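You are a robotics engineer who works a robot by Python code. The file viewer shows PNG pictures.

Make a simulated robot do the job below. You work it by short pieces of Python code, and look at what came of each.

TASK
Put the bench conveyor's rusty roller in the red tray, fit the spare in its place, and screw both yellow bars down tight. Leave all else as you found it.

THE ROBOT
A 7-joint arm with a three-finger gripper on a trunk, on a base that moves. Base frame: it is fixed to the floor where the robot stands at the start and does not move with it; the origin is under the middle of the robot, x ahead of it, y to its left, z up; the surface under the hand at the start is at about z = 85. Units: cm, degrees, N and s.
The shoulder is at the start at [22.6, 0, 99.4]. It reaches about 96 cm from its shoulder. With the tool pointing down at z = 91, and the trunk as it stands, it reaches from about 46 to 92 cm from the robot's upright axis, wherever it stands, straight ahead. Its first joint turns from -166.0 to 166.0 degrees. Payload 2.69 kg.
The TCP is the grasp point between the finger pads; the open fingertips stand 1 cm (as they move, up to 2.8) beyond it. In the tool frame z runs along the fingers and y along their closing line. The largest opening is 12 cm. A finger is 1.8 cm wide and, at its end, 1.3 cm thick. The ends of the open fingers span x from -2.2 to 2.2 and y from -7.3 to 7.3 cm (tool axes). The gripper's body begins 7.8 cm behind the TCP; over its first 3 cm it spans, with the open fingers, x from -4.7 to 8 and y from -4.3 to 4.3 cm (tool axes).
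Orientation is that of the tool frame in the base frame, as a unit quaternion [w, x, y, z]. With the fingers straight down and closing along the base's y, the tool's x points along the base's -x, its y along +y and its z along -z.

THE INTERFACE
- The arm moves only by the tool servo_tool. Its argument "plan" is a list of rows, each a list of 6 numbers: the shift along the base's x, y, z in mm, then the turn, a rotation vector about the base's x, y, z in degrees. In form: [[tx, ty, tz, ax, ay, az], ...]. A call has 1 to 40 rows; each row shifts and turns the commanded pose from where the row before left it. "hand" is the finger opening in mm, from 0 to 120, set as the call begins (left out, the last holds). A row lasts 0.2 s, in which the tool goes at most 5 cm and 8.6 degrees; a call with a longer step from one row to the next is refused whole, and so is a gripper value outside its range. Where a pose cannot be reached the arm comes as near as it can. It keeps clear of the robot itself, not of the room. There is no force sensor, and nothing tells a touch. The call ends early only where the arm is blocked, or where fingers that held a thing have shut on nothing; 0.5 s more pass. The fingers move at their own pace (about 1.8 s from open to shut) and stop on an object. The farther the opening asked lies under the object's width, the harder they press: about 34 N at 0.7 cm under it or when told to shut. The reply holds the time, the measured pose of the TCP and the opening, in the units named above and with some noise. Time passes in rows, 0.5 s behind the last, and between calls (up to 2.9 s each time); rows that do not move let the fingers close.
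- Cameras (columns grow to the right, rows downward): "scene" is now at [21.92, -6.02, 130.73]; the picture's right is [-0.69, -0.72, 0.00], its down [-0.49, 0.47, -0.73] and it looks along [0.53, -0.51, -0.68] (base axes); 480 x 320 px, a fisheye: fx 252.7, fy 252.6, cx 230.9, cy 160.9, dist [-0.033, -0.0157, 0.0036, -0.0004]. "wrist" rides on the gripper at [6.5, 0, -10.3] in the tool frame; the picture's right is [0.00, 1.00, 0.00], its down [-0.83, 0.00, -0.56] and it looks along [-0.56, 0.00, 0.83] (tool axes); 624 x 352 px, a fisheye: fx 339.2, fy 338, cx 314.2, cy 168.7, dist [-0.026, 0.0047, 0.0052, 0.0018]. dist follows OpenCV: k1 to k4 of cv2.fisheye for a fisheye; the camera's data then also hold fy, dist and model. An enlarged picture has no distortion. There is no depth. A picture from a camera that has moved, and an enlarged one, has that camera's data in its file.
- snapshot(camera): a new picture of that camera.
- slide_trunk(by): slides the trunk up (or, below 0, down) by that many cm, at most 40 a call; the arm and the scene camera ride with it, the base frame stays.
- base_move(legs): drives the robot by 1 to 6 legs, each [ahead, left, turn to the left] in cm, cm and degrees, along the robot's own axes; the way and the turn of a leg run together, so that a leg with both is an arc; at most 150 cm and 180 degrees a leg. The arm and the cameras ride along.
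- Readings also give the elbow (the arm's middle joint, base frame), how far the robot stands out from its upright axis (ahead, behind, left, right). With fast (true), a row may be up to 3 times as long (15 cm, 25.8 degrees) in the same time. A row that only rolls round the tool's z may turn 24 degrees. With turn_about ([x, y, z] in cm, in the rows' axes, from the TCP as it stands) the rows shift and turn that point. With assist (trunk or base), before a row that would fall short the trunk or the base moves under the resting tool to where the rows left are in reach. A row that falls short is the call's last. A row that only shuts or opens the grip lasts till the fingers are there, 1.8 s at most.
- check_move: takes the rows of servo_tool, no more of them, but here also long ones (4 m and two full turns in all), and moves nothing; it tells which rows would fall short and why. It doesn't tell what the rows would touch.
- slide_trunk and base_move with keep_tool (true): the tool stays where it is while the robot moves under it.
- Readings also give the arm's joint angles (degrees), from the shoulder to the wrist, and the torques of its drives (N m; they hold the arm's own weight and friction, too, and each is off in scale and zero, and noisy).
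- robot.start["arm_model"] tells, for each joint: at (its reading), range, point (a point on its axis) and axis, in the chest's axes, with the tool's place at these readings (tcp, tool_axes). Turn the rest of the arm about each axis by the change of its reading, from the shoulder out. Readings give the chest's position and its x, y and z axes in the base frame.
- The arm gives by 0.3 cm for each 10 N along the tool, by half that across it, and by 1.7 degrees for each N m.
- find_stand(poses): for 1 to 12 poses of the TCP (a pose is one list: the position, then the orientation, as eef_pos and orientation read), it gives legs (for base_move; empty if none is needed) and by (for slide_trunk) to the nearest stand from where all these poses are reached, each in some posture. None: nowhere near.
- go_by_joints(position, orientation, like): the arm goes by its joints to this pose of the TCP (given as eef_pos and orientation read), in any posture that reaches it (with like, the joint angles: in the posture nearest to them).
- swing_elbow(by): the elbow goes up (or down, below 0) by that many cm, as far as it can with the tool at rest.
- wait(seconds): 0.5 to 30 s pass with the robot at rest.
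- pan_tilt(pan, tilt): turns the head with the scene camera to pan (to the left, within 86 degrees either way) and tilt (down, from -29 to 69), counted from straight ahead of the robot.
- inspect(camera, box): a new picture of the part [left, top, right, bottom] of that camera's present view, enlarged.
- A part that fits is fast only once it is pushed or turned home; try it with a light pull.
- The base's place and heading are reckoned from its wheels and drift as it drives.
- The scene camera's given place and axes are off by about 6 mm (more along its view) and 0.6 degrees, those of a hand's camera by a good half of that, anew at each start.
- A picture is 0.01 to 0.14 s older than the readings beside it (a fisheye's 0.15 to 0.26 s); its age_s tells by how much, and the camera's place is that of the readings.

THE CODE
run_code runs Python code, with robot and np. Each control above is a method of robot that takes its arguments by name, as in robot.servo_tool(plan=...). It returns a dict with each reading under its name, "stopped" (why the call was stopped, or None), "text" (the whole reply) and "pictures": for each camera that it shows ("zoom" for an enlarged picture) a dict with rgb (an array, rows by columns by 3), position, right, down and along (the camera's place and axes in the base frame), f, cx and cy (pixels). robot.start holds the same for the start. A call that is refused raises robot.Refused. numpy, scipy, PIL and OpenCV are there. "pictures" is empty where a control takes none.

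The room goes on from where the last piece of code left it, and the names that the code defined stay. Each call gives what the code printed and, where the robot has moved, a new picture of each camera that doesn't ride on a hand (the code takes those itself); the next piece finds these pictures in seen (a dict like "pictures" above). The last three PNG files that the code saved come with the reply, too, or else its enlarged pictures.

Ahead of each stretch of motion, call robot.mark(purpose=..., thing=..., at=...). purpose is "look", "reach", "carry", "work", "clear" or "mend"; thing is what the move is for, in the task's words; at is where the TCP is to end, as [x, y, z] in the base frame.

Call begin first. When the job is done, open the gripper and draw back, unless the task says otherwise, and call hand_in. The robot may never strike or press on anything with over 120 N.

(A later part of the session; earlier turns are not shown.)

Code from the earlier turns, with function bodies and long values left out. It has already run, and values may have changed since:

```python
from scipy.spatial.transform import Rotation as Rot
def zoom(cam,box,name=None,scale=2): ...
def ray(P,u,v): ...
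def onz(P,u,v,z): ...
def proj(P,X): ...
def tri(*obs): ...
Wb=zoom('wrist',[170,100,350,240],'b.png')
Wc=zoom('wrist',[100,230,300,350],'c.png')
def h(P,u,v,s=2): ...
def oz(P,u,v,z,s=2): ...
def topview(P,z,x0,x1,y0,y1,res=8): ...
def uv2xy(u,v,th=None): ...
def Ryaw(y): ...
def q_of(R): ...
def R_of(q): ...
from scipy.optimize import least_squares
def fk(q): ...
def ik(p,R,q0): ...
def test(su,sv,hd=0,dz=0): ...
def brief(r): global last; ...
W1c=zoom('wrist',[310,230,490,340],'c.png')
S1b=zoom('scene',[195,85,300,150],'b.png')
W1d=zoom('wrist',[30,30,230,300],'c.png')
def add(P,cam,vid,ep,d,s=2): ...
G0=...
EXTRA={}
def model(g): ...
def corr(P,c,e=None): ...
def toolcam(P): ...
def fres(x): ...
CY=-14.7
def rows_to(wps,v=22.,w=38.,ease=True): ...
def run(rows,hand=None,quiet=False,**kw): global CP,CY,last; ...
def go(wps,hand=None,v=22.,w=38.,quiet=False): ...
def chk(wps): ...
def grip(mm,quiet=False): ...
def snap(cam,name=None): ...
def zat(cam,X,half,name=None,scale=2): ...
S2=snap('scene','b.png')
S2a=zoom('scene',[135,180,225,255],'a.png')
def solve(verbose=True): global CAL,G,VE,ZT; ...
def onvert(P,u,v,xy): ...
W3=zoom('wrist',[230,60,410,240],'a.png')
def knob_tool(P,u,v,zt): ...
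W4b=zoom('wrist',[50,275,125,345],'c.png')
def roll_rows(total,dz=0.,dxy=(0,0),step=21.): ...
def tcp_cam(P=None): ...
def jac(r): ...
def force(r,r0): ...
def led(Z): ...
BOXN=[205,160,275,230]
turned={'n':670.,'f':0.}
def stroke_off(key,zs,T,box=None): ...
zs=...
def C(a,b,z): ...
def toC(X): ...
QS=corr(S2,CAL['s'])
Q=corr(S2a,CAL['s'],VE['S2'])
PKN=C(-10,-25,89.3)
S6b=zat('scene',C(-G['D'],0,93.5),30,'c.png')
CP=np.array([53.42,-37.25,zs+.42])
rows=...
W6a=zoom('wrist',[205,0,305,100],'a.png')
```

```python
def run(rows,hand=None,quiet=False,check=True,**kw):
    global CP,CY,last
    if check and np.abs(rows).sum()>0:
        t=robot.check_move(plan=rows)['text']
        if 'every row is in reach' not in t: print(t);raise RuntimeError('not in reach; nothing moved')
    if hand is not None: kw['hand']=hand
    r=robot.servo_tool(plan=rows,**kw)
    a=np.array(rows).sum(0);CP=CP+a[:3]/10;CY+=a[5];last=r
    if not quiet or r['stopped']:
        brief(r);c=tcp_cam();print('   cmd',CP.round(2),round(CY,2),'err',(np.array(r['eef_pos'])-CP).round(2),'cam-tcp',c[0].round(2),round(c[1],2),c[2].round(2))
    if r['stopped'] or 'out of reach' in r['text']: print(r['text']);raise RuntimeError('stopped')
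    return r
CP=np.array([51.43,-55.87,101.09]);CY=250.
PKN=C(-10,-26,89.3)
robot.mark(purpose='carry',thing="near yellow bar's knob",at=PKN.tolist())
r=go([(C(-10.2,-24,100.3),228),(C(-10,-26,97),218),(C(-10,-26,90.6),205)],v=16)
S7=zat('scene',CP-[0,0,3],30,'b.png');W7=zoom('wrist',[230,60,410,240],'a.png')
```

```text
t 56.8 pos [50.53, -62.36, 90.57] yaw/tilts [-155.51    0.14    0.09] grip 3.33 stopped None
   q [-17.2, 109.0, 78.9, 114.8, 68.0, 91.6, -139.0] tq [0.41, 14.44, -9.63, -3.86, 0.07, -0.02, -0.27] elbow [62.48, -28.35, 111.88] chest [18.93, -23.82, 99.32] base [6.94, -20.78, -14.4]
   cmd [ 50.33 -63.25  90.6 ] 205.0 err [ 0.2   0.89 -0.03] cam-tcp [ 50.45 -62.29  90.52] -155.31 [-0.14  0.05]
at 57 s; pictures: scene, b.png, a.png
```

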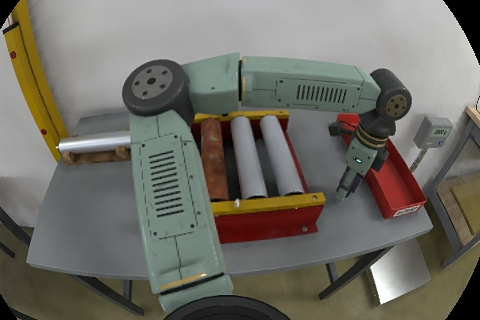

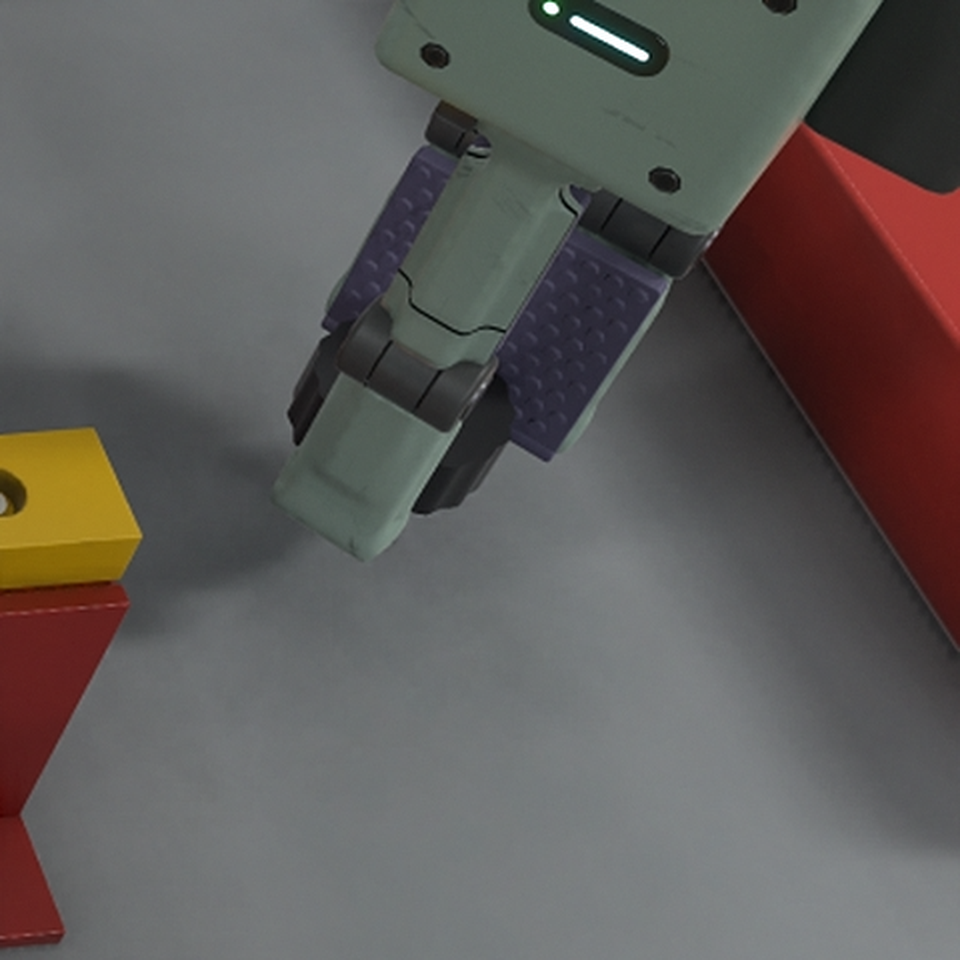

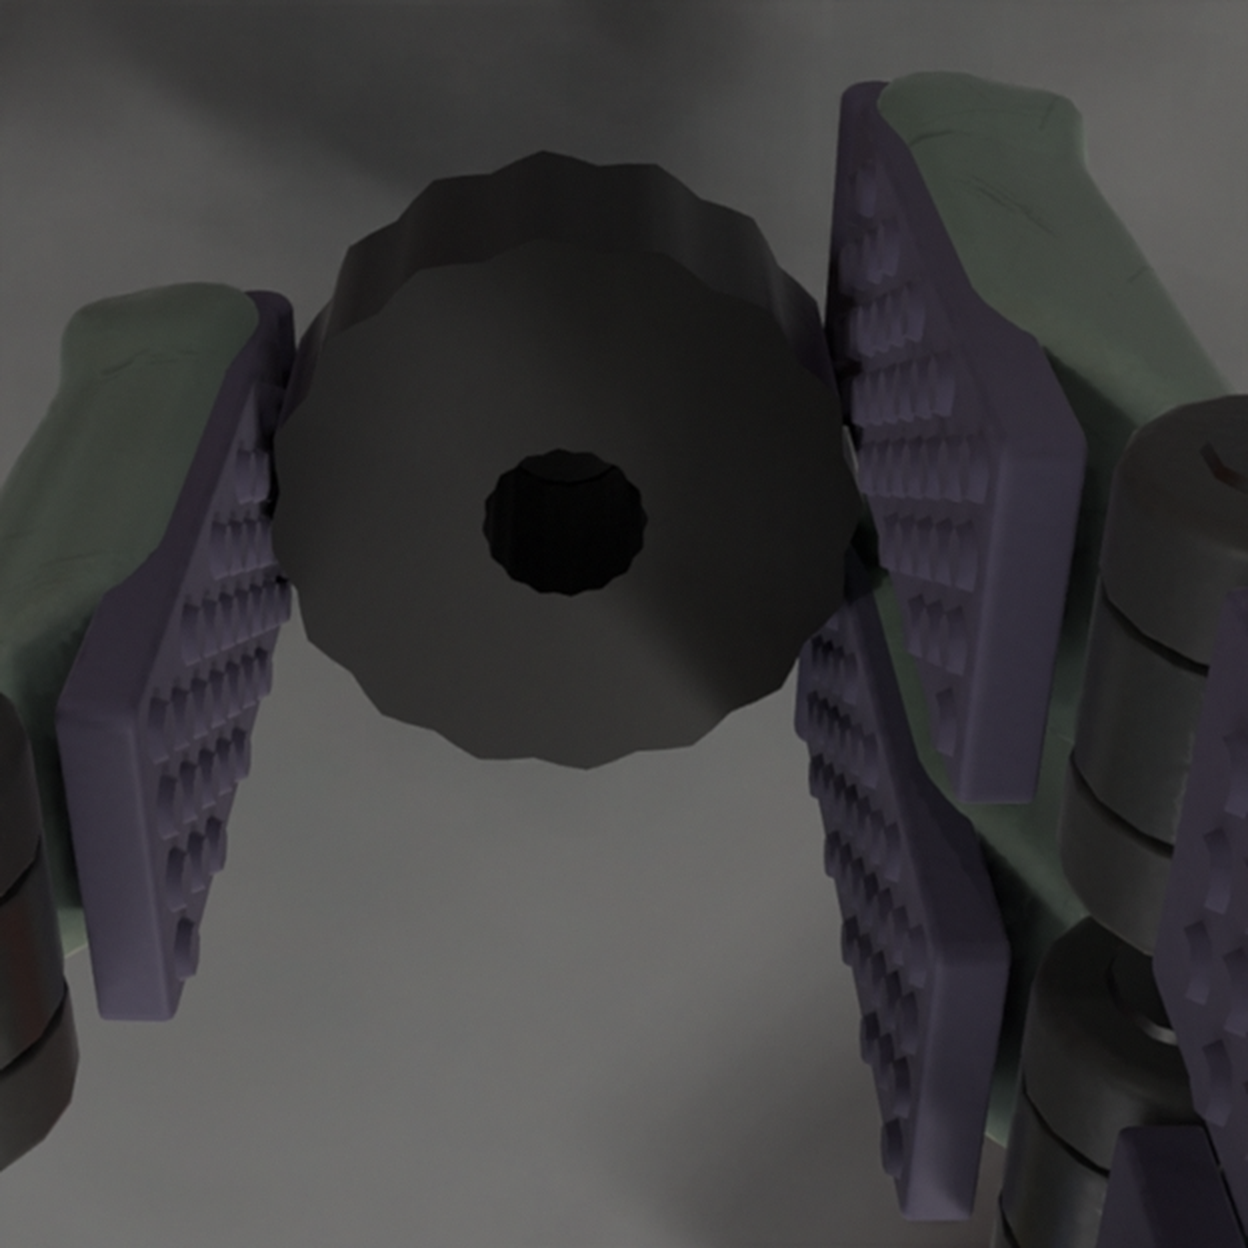

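```python
CP=np.array([50.52,-62.3,90.56]);CY=204.5
ra=last
r=go([(np.r_[CP[:2],89.08],CY)],v=4);print(force(r,ra))
Wk=zoom('wrist',[230,60,410,240],'a.png',1)
robot.mark(purpose='clear',thing="near yellow bar's knob",at=CP.tolist())
r=grip(50)
PKN=CP.copy();PKNY=CY
Wk=zoom('wrist',[230,60,410,240],'b.png',1);S7=zat('scene',CP-[0,0,3],30,'c.png',1)
```

```text
t 57.9 pos [50.63, -62.12, 89.26] yaw/tilts [-155.4     0.14    0.09] grip 3.33 stopped None
   q [-17.4, 108.3, 80.2, 116.0, 69.3, 90.4, -139.5] tq [-0.23, 13.79, -9.55, -3.22, 0.16, -0.1, -0.26] elbow [62.85, -28.28, 111.16] chest [18.92, -23.81, 99.32] base [6.94, -20.78, -14.4]
   cmd [ 50.52 -62.3   89.08] 204.5 err [0.11 0.18 0.18] cam-tcp [ 50.58 -62.23  89.28] -155.14 [-0.09  0.04]
(array([-0.1,  1.1, -0.8]), array([-0.44, -0.47, -0.38,  0.3 ,  0.22, -0.3 ,  0.01]))
t 58.7 pos [50.64, -62.12, 89.26] yaw/tilts [-155.4     0.11   -0.02] grip 4.98 stopped None
   q [-17.4, 108.3, 80.2, 116.0, 69.3, 90.4, -139.5] tq [0.21, 14.0, -9.46, -3.49, 0.11, -0.04, -0.24] elbow [62.85, -28.28, 111.16] chest [18.92, -23.81, 99.32] base [6.94, -20.78, -14.4]
   cmd [ 50.52 -62.3   89.08] 204.5 err [0.12 0.18 0.18] cam-tcp [ 50.59 -62.22  89.28] -155.13 [-0.09  0.04]
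at 59 s; pictures: scene, a.png, b.png, c.png
```

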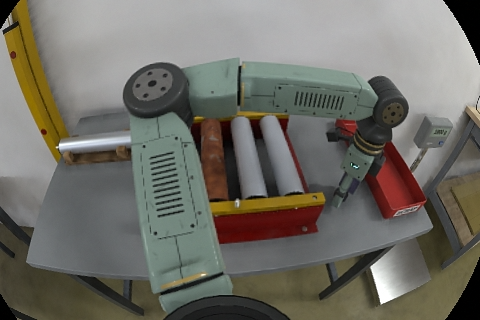

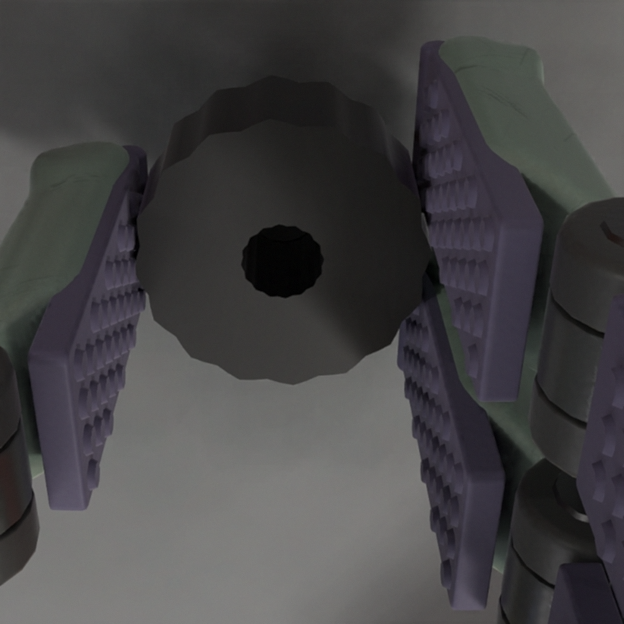

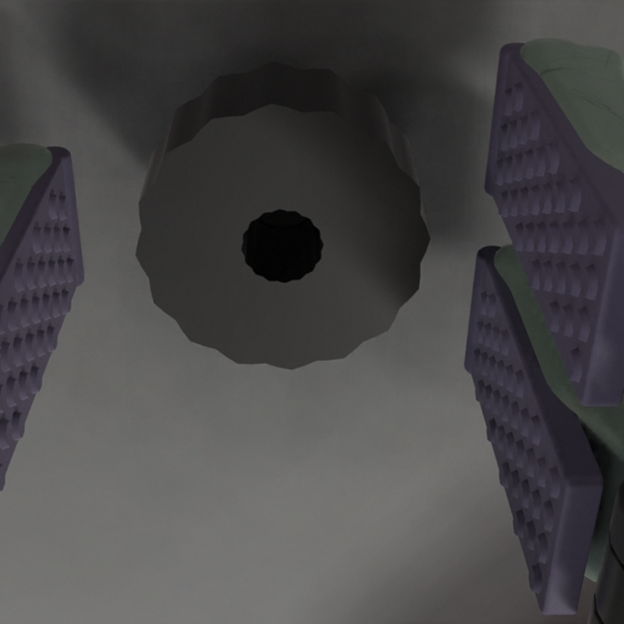

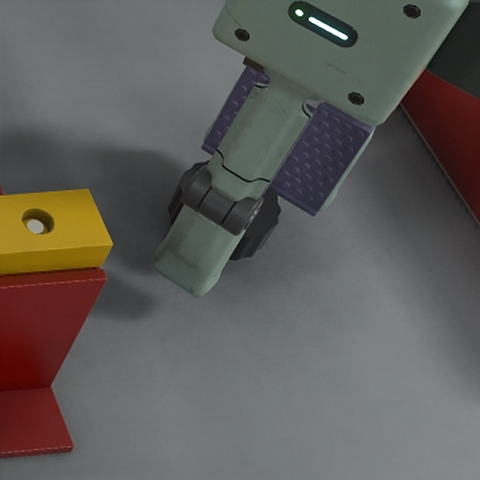

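```python
fkn=model(G)['fk']
robot.mark(purpose='reach',thing="far yellow bar's knob",at=[fkn[0],fkn[1],97.2])
r=go([(np.r_[CP[:2],97],165),(C(-7,-22,101),125),(np.r_[fkn[:2],101.5],-48)],hand=52,w=42)
W8=snap('wrist','a.png');W8a=zoom('wrist',[250,30,410,190],'b.png');S8=zat('scene',fkn+[0,0,1],30,'c.png')
```

```text
t 65.8 pos [79.96, -44.19, 101.51] yaw/tilts [-48.01   0.29  -0.37] grip 5.31 stopped None
   q [-37.7, 109.4, 73.4, 78.5, 72.9, 109.1, 166.7] tq [0.15, 19.18, -9.22, -2.03, 0.19, -0.08, -0.28] elbow [60.91, -16.29, 112.31] chest [18.91, -23.81, 99.25] base [6.94, -20.78, -14.4]
   cmd [ 79.91 -44.14 101.5 ] -48.0 err [ 0.05 -0.05  0.01] cam-tcp [ 79.81 -44.19 101.52] -47.73 [-0.16 -0.25]
at 66 s; pictures: scene, a.png, b.png, c.png
```

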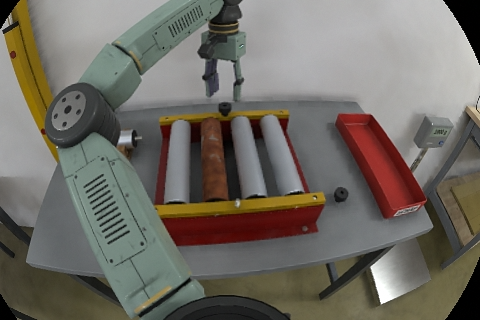

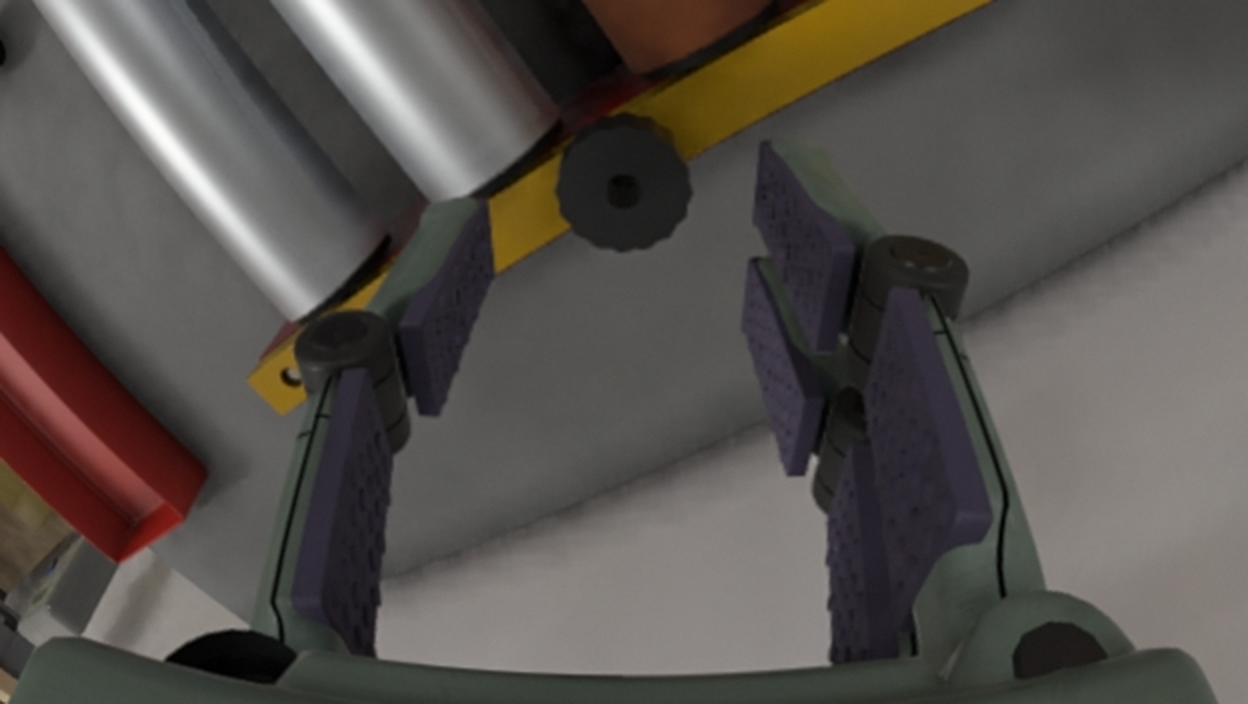

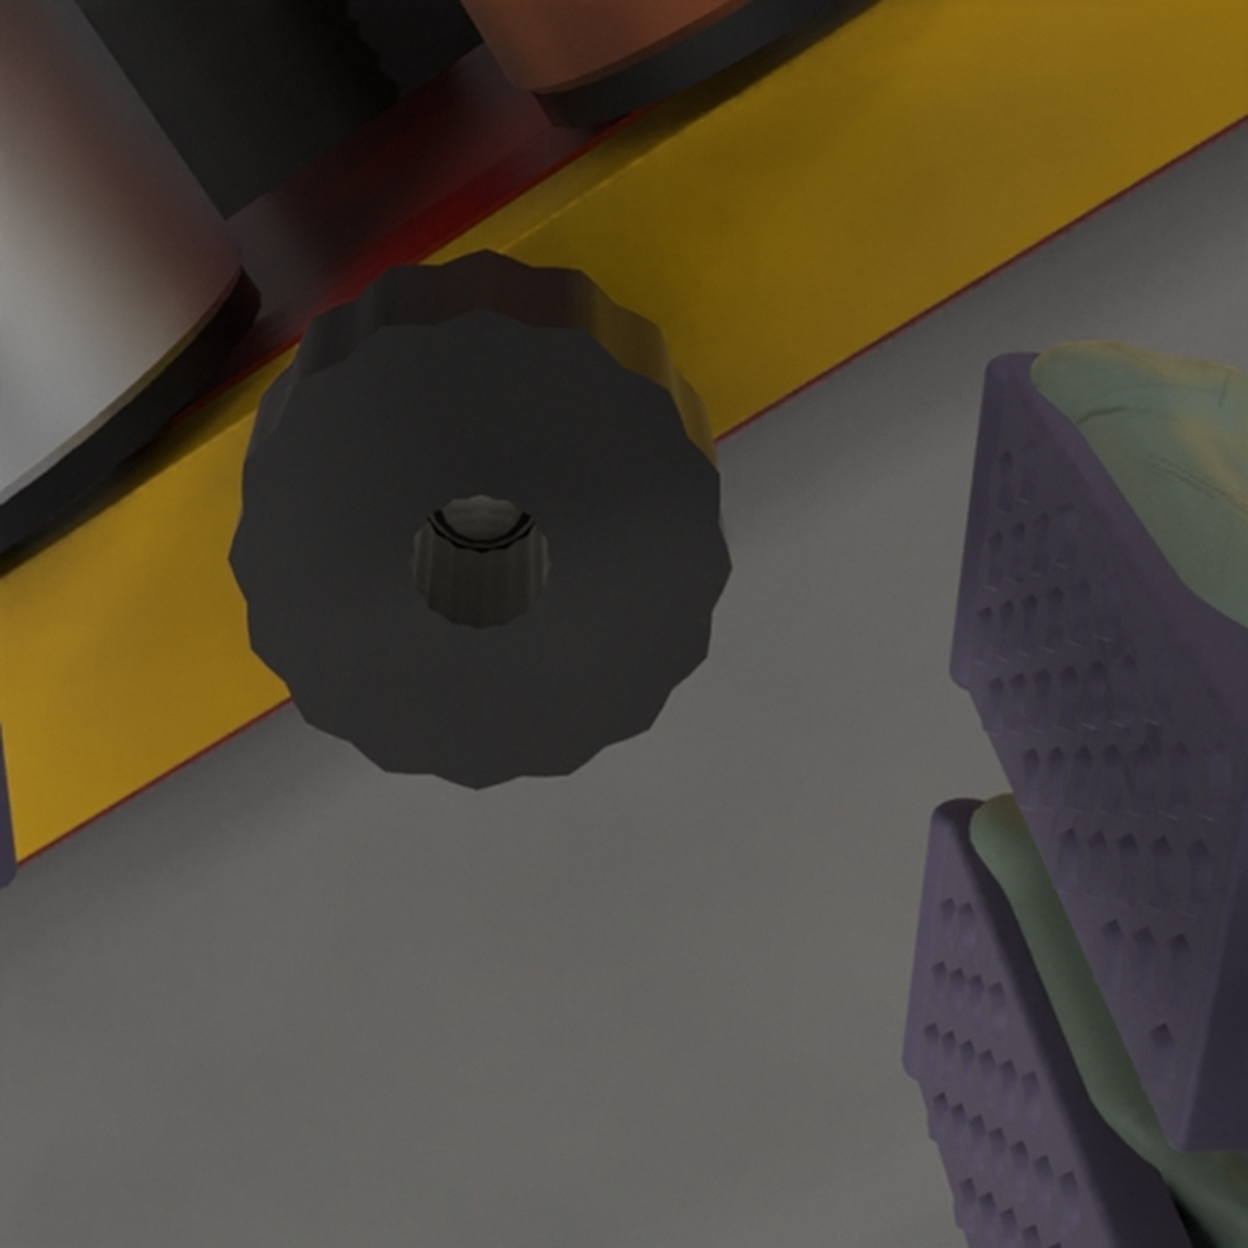

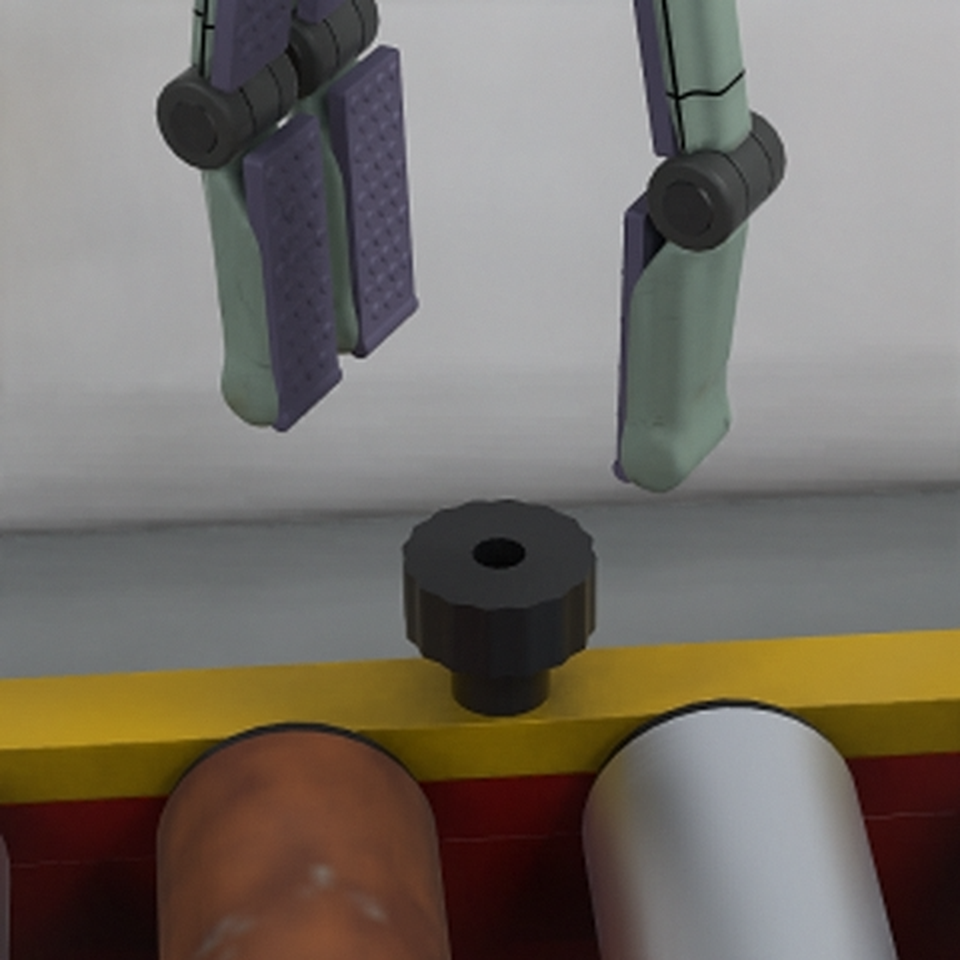

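```python
W8b=zoom('wrist',[110,155,180,215],'a.png')
Q=corr(W8a,CAL['w']);t=tcp_cam(W8a)[0]
for z in(96.0,95.85):
    k=onz(*h(Q,481,561),z);print(k.round(2),(k-t).round(2),'dia',np.linalg.norm(onz(*h(Q,229,558),z)-onz(*h(Q,732,566),z)))
# reference: near knob in the grip
for zt in(1.1,1.2,1.3):print(zt,np.linalg.norm(knob_tool(W7,271,540,zt)-knob_tool(W7,861,507,zt)),knob_tool(W7,565,522,zt))
print('first near grip',np.linalg.norm(knob_tool(W3,268,476,1.2)-knob_tool(W3,849,574,1.2)))
```

```text
[ 79.84 -44.25  96.  ] [ 0.03 -0.06 -5.52] dia 3.3722398660262125
[ 79.88 -44.3   95.85] [ 0.07 -0.11 -5.67] dia 3.405046887416727
1.1 3.3232238865294645 [0.248 0.017 1.1  ]
1.2 3.352226871797313 [0.195 0.017 1.2  ]
1.3 3.383291296947397 [0.142 0.016 1.3  ]
first near grip 3.3519024448811154
at 66 s; pictures: a.png
```

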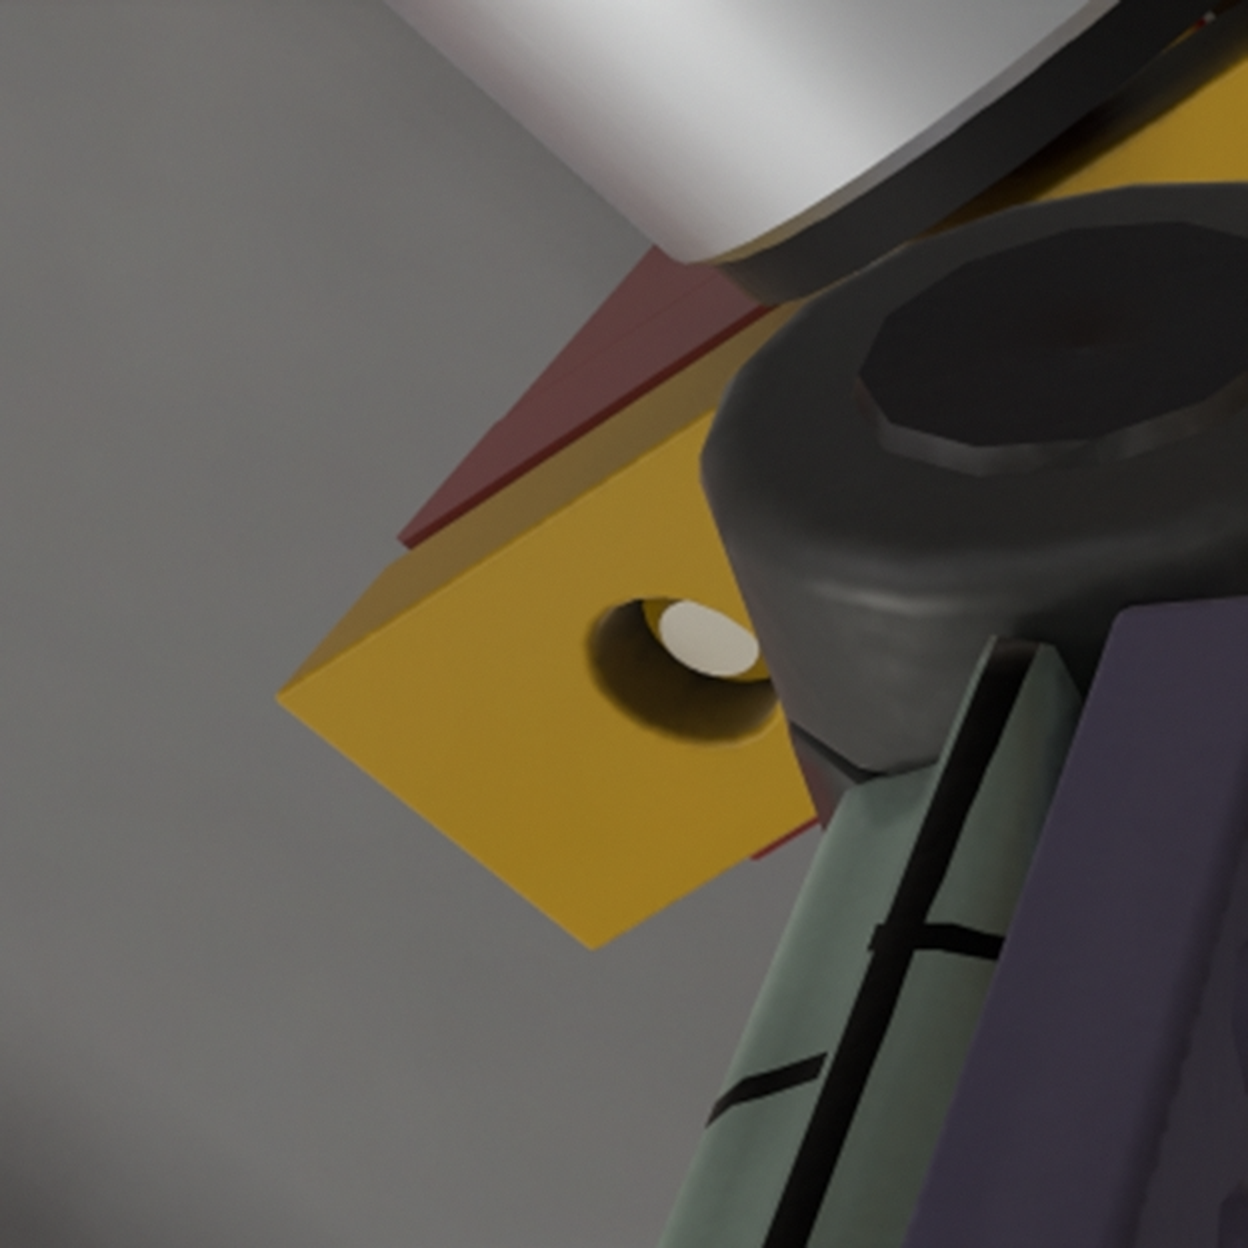

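```python
add(W8a,'w','W8',1,{'fk':(481,561)});add(W8b,'w','W8',1,{'fRi':(276,698),'fRo':(594,950),'fRh':(683,671)})
add(W6a,'w','W6',1,{'nRh':(654,566),'nRo':(534,981),'nRi':(921,946),'flR':(381,668),'rtR':(498,917)})
rows=rows_to([([79.95,-44.25,97.1],-48)],v=10)
rows[1][3]+=.15;rows[1][4]-=.12
r=run(rows)
r2=grip(24);a=tcp_cam()[0]
Wf0=zoom('wrist',[230,60,410,240],'a.png',1)
robot.mark(purpose='work',thing="far yellow bar's knob",at=[79.95,-44.25,98])
r3=run([[0,0,0,0,0,3.]]+roll_rows(332,dz=.15));turned['f']=335.
BOXF=[195,70,255,130]
Z=zoom('scene',BOXF,'b.png',1);zoom('wrist',[230,60,410,240],'c.png',1)
```

```text
t 67.0 pos [79.83, -44.17, 97.12] yaw/tilts [-47.9   -0.05   0.1 ] grip 5.31 stopped None
   q [-39.3, 106.0, 75.6, 83.7, 75.2, 105.7, 164.8] tq [-0.17, 18.73, -9.73, -2.0, 0.16, -0.05, -0.25] elbow [61.22, -15.17, 109.91] chest [18.93, -23.81, 99.25] base [6.94, -20.78, -14.4]
   cmd [ 79.95 -44.25  97.1 ] -48.0 err [-0.12  0.08  0.02] cam-tcp [ 79.78 -44.15  97.19] -47.65 [0.03 0.23]
t 68.3 pos [79.87, -44.13, 97.13] yaw/tilts [-47.8   -0.09   0.21] grip 3.33 stopped None
   q [-39.3, 106.0, 75.6, 83.7, 75.3, 105.7, 164.7] tq [1.52, 18.21, -10.08, -1.72, -0.48, -0.4, -0.22] elbow [61.22, -15.17, 109.91] chest [18.93, -23.79, 99.25] base [6.94, -20.78, -14.4]
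   cmd [ 79.95 -44.25  97.1 ] -48.0 err [-0.08  0.12  0.03] cam-tcp [ 79.95 -44.13  97.13] -47.42 [0.05 0.21]
t 72.5 pos [79.96, -44.11, 97.21] yaw/tilts [-72.85  -0.04   0.25] grip 3.33 stopped None
   q [-41.1, 116.3, 86.8, 83.6, 64.2, 95.8, -166.4] tq [1.39, 18.67, -10.37, -4.38, -0.2, -0.63, -0.29] elbow [59.06, -15.27, 115.65] chest [18.92, -23.81, 99.45] base [6.94, -20.78, -14.4]
   cmd [ 79.95 -44.25  97.25] 287.0 err [ 0.01  0.14 -0.04] cam-tcp [ 79.92 -44.08  97.28] -72.4 [0.1  0.31]
at 72 s; pictures: scene, a.png, b.png, c.png
```

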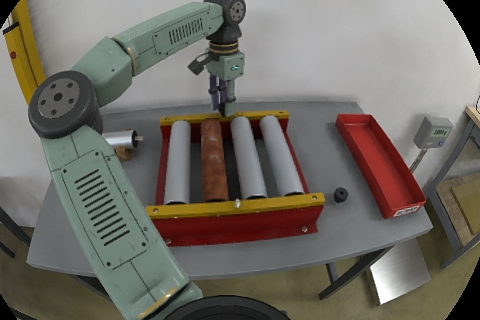

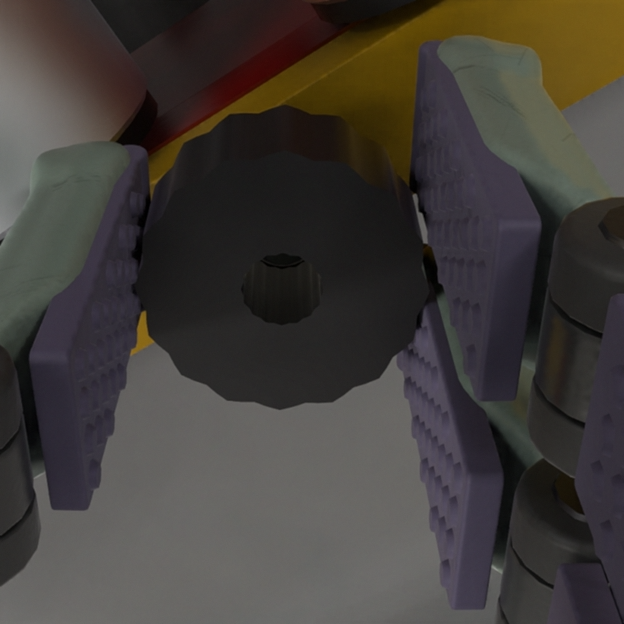

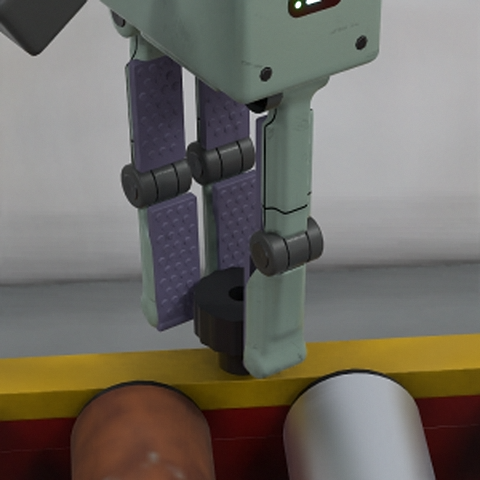

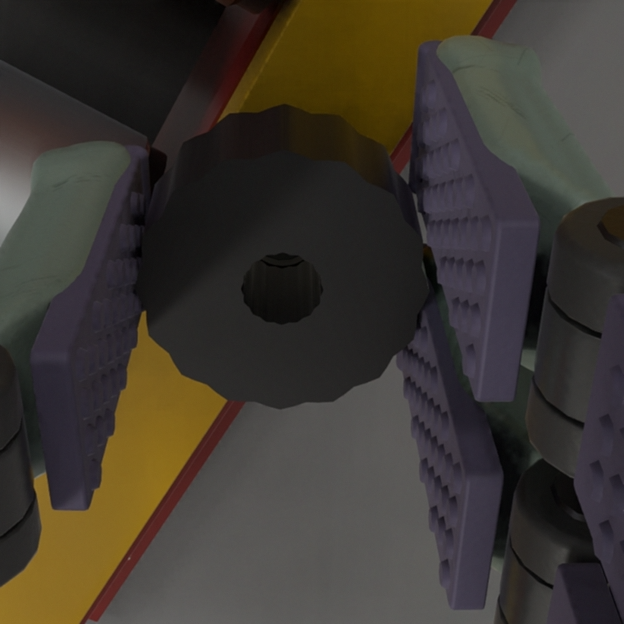

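```python
def stroke_off(key,zs,T,box=None,dxy=(0,0)):
    r1=run([[0.]*6]+roll_rows(-T,dz=zs-CP[2],dxy=dxy),hand=46,quiet=True);f=tcp_cam()[0]
    r2=grip(24,quiet=True);a=tcp_cam()[0]
    r3=run(roll_rows(T,dz=.42),quiet=True);b=tcp_cam()[0];turned[key]+=T
    Z=zoom('scene',box or BOXN,'b.png',1);zoom('wrist',[230,60,410,240],'c.png',1)
    print(turned[key],'free',f.round(2),'start',a.round(2),'end',b.round(2),'rise',round(b[2]-a[2],2),round(r3['eef_pos'][2]-r2['eef_pos'][2],2),'grip',r3['grip_width'],'tq',r3['joint torques'],'q7',r2['joint angles'][6],r3['joint angles'][6])
    return (b[2]-a[2]+r3['eef_pos'][2]-r2['eef_pos'][2])/2
zs=97.1
for i in range(4):
    zs+=.115
    if stroke_off('f',zs,335,BOXF,dxy=(.1,0) if i==0 else (0,0))>.27: break
```

```text
670.0 free [ 80.21 -44.13  97.35] start [ 80.16 -44.17  97.35] end [ 79.97 -44.2   97.35] rise 0.0 0.1 grip 3.29 tq [-1.45, 21.73, -11.52, -6.1, 0.71, -0.08, -0.25] q7 165.2 -166.5
1005.0 free [ 80.27 -44.1   97.32] start [ 80.13 -44.25  97.39] end [ 79.91 -44.28  97.47] rise 0.08 0.0 grip 3.28 tq [0.61, 20.77, -11.49, -5.84, 0.29, -0.18, -0.23] q7 165.2 -166.4
1340.0 free [ 79.99 -44.29  97.6 ] start [ 79.99 -44.27  97.61] end [ 80.15 -44.27  97.77] rise 0.16 0.02 grip 3.3 tq [-0.72, 20.87, -10.8, -5.51, 0.49, -0.12, -0.26] q7 165.3 -166.2
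1675.0 free [ 80.11 -44.23  97.78] start [ 80.06 -44.25  97.79] end [ 80.01 -44.16  98.12] rise 0.33 0.43 grip 3.3 tq [0.63, 18.17, -8.97, -4.18, 0.06, 0.05, -0.19] q7 165.2 -166.4
at 111 s; pictures: scene, b.png, c.png
```

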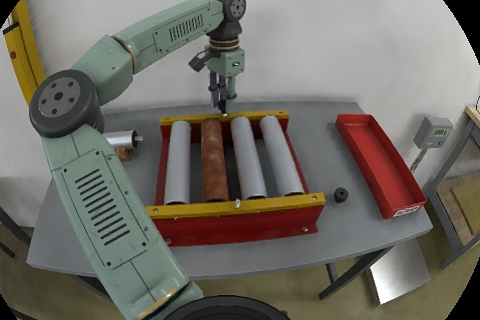

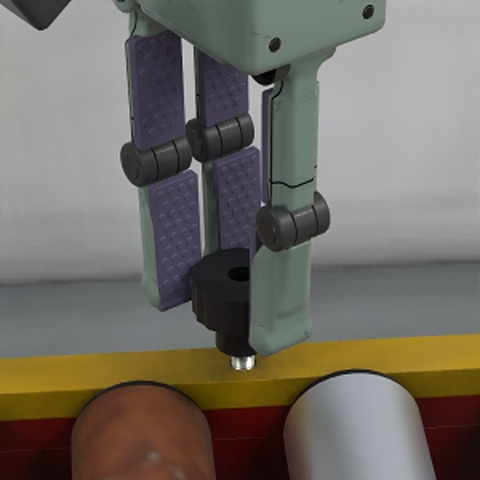

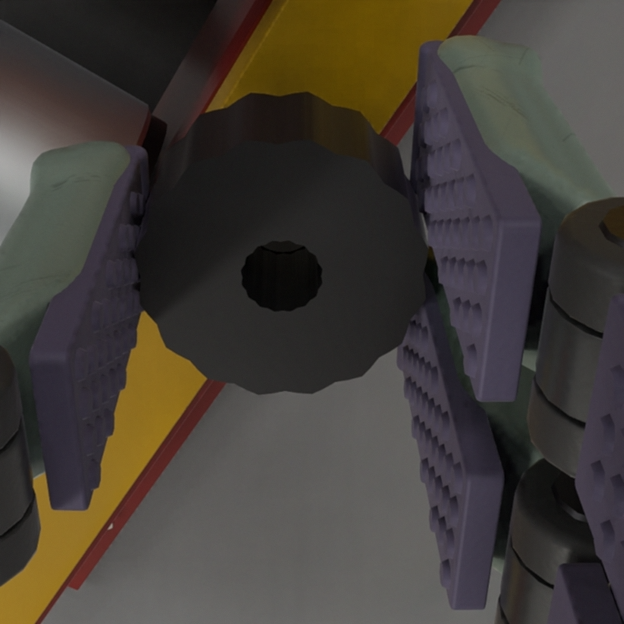

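```python
FSTUD=CP.copy();NSTUD=np.array([53.42,-37.25,98.03])
PKF=C(6,-26,88.85);PKFY=235.
robot.mark(purpose='carry',thing="far yellow bar's knob",at=PKF.tolist())
rows=rows_to([(CP+[0,0,2.8],CY),(C(13.2,-3,101.5),280),(C(7,-22,101),250),(C(6,-26,97.5),242),(C(6,-26,90),235)],v=15)
rows+=[[0,0,-5,0,0,0],[0,0,-4,0,0,0],[0,0,-2.5,0,0,0]]
ra=run(rows)
Wk=zoom('wrist',[230,60,410,240],'a.png',1)
robot.mark(purpose='clear',thing="far yellow bar's knob",at=CP.tolist())
r=grip(48);print(force(ra,r))
Wk=zoom('wrist',[230,60,410,240],'b.png',1);S9=zat('scene',C(G['D'],0,93.5),30,'c.png')
```

```text
t 114.4 pos [65.8, -67.25, 89.04] yaw/tilts [-124.82    0.1    -0.05] grip 3.3 stopped None
   q [-12.2, 108.1, 89.5, 87.5, 71.8, 91.1, -145.3] tq [-0.36, 16.9, -8.75, -2.22, 0.12, 0.25, -0.27] elbow [62.72, -31.5, 110.63] chest [18.88, -23.82, 99.47] base [6.94, -20.78, -14.4]
   cmd [ 65.81 -67.32  88.85] 235.0 err [-0.01  0.07  0.19] cam-tcp [ 65.74 -67.3   89.04] -124.6 [-0.18 -0.12]
t 115.2 pos [65.72, -67.37, 88.99] yaw/tilts [-124.82    0.1    -0.05] grip 4.8 stopped None
   q [-12.3, 107.9, 89.6, 87.7, 71.9, 90.9, -145.4] tq [0.37, 19.07, -9.92, -3.21, 0.13, -0.02, -0.23] elbow [62.6, -31.41, 110.66] chest [18.89, -23.83, 99.45] base [6.94, -20.78, -14.4]
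   cmd [ 65.81 -67.32  88.85] 235.0 err [-0.09 -0.05  0.14] cam-tcp [ 65.84 -67.25  88.88] -124.69 [-0.2  -0.15]
(array([-0.8,  1.7, -4. ]), array([-0.41, -0.52, -0.6 ,  0.22,  0.17, -0.14, -0.04]))
at 115 s; pictures: scene, a.png, b.png, c.png
```

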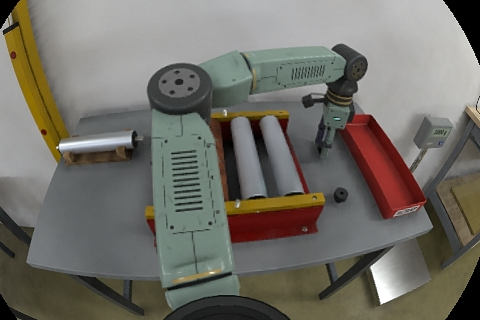

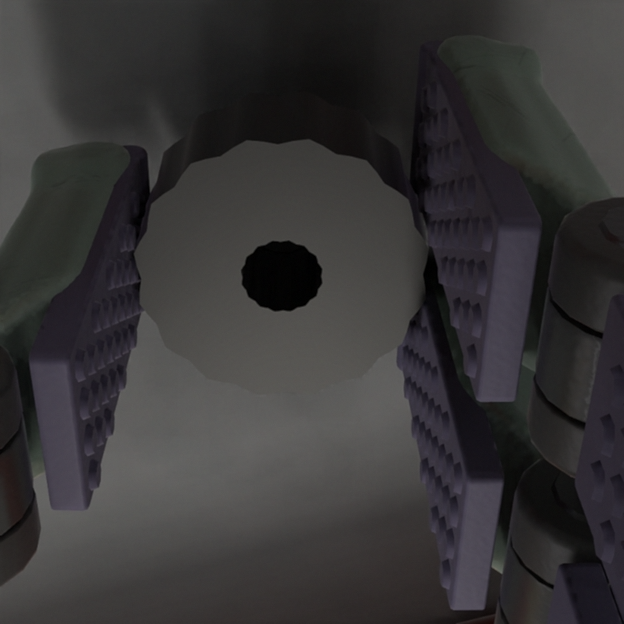

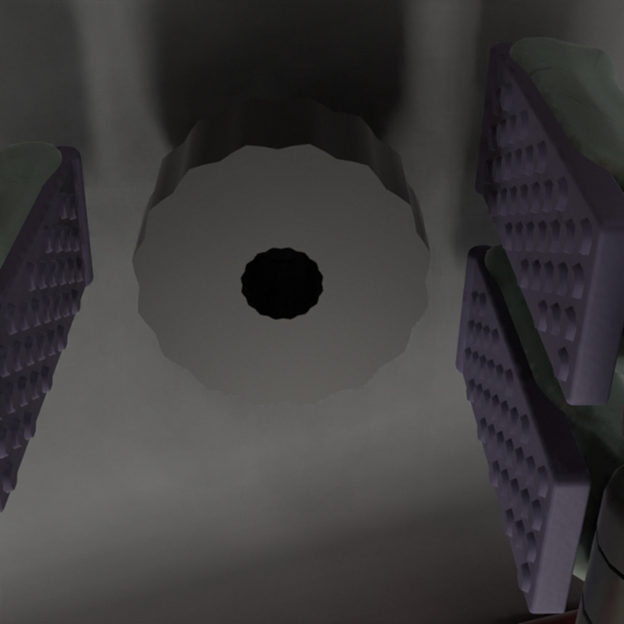

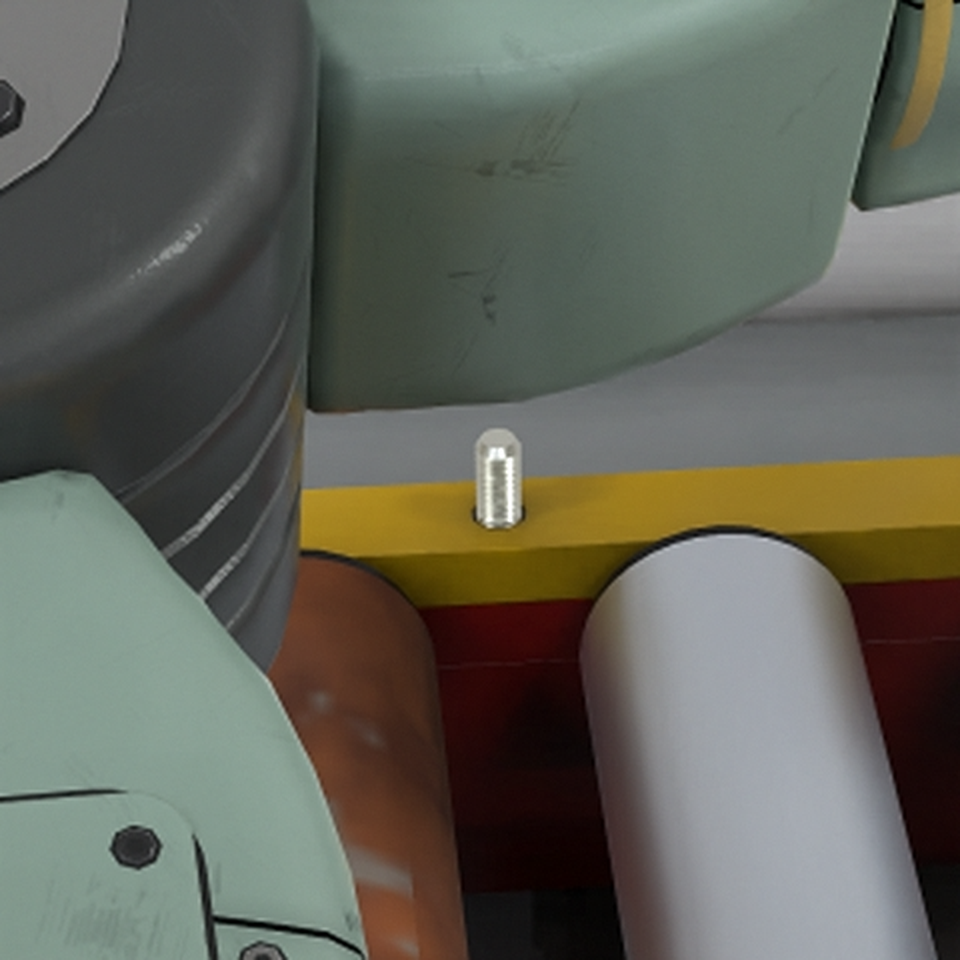

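```python
PKF=CP.copy()
G0['zs']=94.6
EXTRA['ns']=lambda g:(-g['D'],0,g['zs']);EXTRA['fs']=lambda g:(g['D'],0,g['zs'])
add(S6b,'s','S6',1,{'ns':(486,412)});add(S9,'s','S9',1,{'fs':(498,438)})
solve()
def CC(P,cam,vid=None): return corr(P,CAL[cam],VE.get(vid))
sil={0:[(CC(Wc,'w','W0'),[(615,30),(599,520),(853,30),(783,530)]),(CC(Wb,'w','W0'),[(31,600),(10,1200),(375,680),(299,1220)]),(CC(S1b,'s','S1'),[(61,600),(65,930),(235,590),(272,930)]),(CC(W1c,'w','W1'),[(978,190),(868,465)])],
1:[(CC(S1b,'s','S1'),[(324,590),(372,930),(496,580),(581,930)]),(CC(W1c,'w','W1'),[(652,20),(537,470),(925,110),(765,560)]),(CC(Wc,'w','W0'),[(511,30),(517,480),(280,260),(314,530)])],
2:[(CC(Wc,'w','W0'),[(977,20),(867,580),(1198,40),(1036,600)]),(CC(Wb,'w','W0'),[(543,700),(441,1230),(857,780),(720,1230)]),(CC(S2a,'s','S2'),[(392,20),(362,300),(624,20),(620,290)])]}
def rres(x):
    r=[]
    for i,L in sil.items():
        p=C(0,x[i],x[3]);ax=np.r_[uv2xy(1,0,G['th']),0]
        for Q,ps in L:
            for u,v in ps:
                o,d=ray(*h(Q,u,v));n=np.cross(d,ax);n/=np.linalg.norm(n);r.append(abs((p-o)@n)-x[4])
    return np.array(r)
s=least_squares(rres,[3.8,-3.8,11.4,91.3,2.5]);print(s.x.round(2),s.fun.round(2))
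```

```text
{'cx': (66.61, 0.06), 'cy': (-40.69, 0.04), 'th': (-14.78, 0.12), 'D': (13.72, 0.03), 'Lb': (16.88, 0.04), 'Hh': (14.91, 0.04), 'wb': (1.03, 0.0), 'zb': (93.21, 0.11), 'zk': (96.03, 0.11), 'Db': (16.42, 0.04), 'Lbo': (13.92, 0.04), 'zbo': (85.95, 0.12), 'Df': (17.37, 0.04), 'zf': (85.52, 0.12), 'Dr': (15.18, 0.04), 'zr': (92.02, 0.11), 'zto': (0.95, 0.08), 'ztc': (2.64, 0.12), 'zs': (94.84, 0.16)}
cal w [ 0.11  0.13  0.57 -0.13  0.02 -0.12] [0.03 0.05 0.08 0.05 0.08 0.1 ]
cal s [-0.62 -0.82 -0.37 -0.2   0.06 -0.45] drift [ 0.01  0.02 -0.39]
{'S0': [-0.01, -0.0, 0.03, -0.03, 0.04, -0.02], 'S1': [0.01, -0.01, -0.01, 0.01, -0.01, -0.02], 'S2': [0.0, 0.02, -0.01, 0.03, -0.01, 0.02], 'S6': [-0.0, -0.01, 0.0, -0.02, 0.01, -0.01], 'S9': [0.0, 0.01, -0.0, 0.02, -0.0, 0.03], 'W0': [0.01, 0.01, -0.0, 0.04, -0.05, 0.02], 'W1': [0.09, 0.07, 0.04, 0.02, -0.1, 0.02], 'W2': [-0.05, 0.09, -0.07, -0.02, -0.01, 0.11], 'W4': [-0.02, -0.27, 0.02, -0.05, -0.01, -0.15], 'W6': [-0.08, 0.03, -0.02, 0.19, 0.01, -0.04], 'W8': [0.04, 0.06, 0.0, -0.01, -0.0, 0.01]}
rms 0.42 [] tool [-0.1  0.3  0.4 -0.2  1.6  1.1 -0.3  0.1 -0.1  0.1]
nk [ 53.34 -37.2   96.03] fk [ 79.87 -44.19  96.03]
[ 3.55 -3.89 11.   91.76  2.45] [ 0.04  0.16 -0.1  -0.21  0.    0.11 -0.06 -0.14  0.22  0.33 -0.2  -0.24
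  0.11  0.13  0.17  0.31 -0.22 -0.24  0.12  0.19 -0.15 -0.09 -0.07 -0.2
  0.06  0.18  0.02  0.17 -0.19 -0.16  0.07  0.12 -0.06 -0.15  0.23  0.23
 -0.26 -0.24]
at 115 s; pictures: none, as the robot has not moved
```

```python
def CC(P,cam,vid=None):
    Q=corr(P,CAL[cam],VE.get(vid))
    if vid in('W0','S0'):
        R=Rot.from_euler('z',.39,degrees=True);Q['position']=R.apply(Q['position']-[.01,.02,0])
        for k in('right','down','along'):Q[k]=R.apply(Q[k])
    return Q
sil={0:[(CC(Wc,'w','W0'),[(615,30),(599,520),(853,30),(783,530)]),(CC(Wb,'w','W0'),[(31,600),(10,1200),(375,680),(299,1220)]),(CC(S1b,'s','S1'),[(61,600),(65,930),(235,590),(272,930)]),(CC(W1c,'w','W1'),[(978,190),(868,465)])],
1:[(CC(S1b,'s','S1'),[(324,590),(372,930),(496,580),(581,930)]),(CC(W1c,'w','W1'),[(652,20),(537,470),(925,110),(765,560)]),(CC(Wc,'w','W0'),[(511,30),(517,480),(280,260),(314,530)])],
2:[(CC(Wc,'w','W0'),[(977,20),(867,580),(1198,40),(1036,600)]),(CC(Wb,'w','W0'),[(543,700),(441,1230),(857,780),(720,1230)]),(CC(S2a,'s','S2'),[(392,20),(362,300),(624,20),(620,290)])]}
s=least_squares(rres,[3.8,-3.8,11.4,91.3,2.5]);print(s.x.round(2),s.fun.round(2))
YF=270+G['th']
FB=np.array([79.98,-44.22,94.9])
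robot.mark(purpose='reach',thing="far yellow bar",at=FB.tolist())
r=go([(np.r_[CP[:2],96.5],240),(C(7.5,-21,100),246),(C(13.2,-2,100),YF),(np.r_[FB[:2],98.3],YF)],hand=44,v=18)
W10=snap('wrist','a.png');W10a=zoom('wrist',[200,20,430,250],'b.png');S10=zat('scene',C(G['D'],0,94.5),30,'c.png')
```

```text
[ 3.79 -3.77 11.35 91.25  2.49] [-0.01  0.   -0.03 -0.02 -0.02  0.   -0.    0.01 -0.02  0.09  0.04  0.
 -0.01  0.   -0.05  0.1  -0.01 -0.03 -0.01  0.06 -0.02  0.05 -0.   -0.03
 -0.01  0.05 -0.04 -0.04 -0.11  0.06  0.01 -0.02  0.02  0.   -0.03 -0.03
 -0.    0.02]
t 118.3 pos [79.93, -44.33, 98.45] yaw/tilts [-104.86    0.04   -0.32] grip 4.39 stopped None
   q [-40.5, 113.3, 81.9, 82.4, 67.4, 100.1, -135.4] tq [-0.1, 18.45, -9.11, -3.19, 0.22, -0.07, -0.19] elbow [59.67, -15.08, 114.27] chest [18.92, -23.69, 99.4] base [6.94, -20.78, -14.4]
   cmd [ 79.98 -44.22  98.3 ] 255.22 err [-0.05 -0.11  0.15] cam-tcp [ 79.91 -44.32  98.49] -104.69 [-0.04 -0.42]
at 118 s; pictures: scene, a.png, b.png, c.png
```

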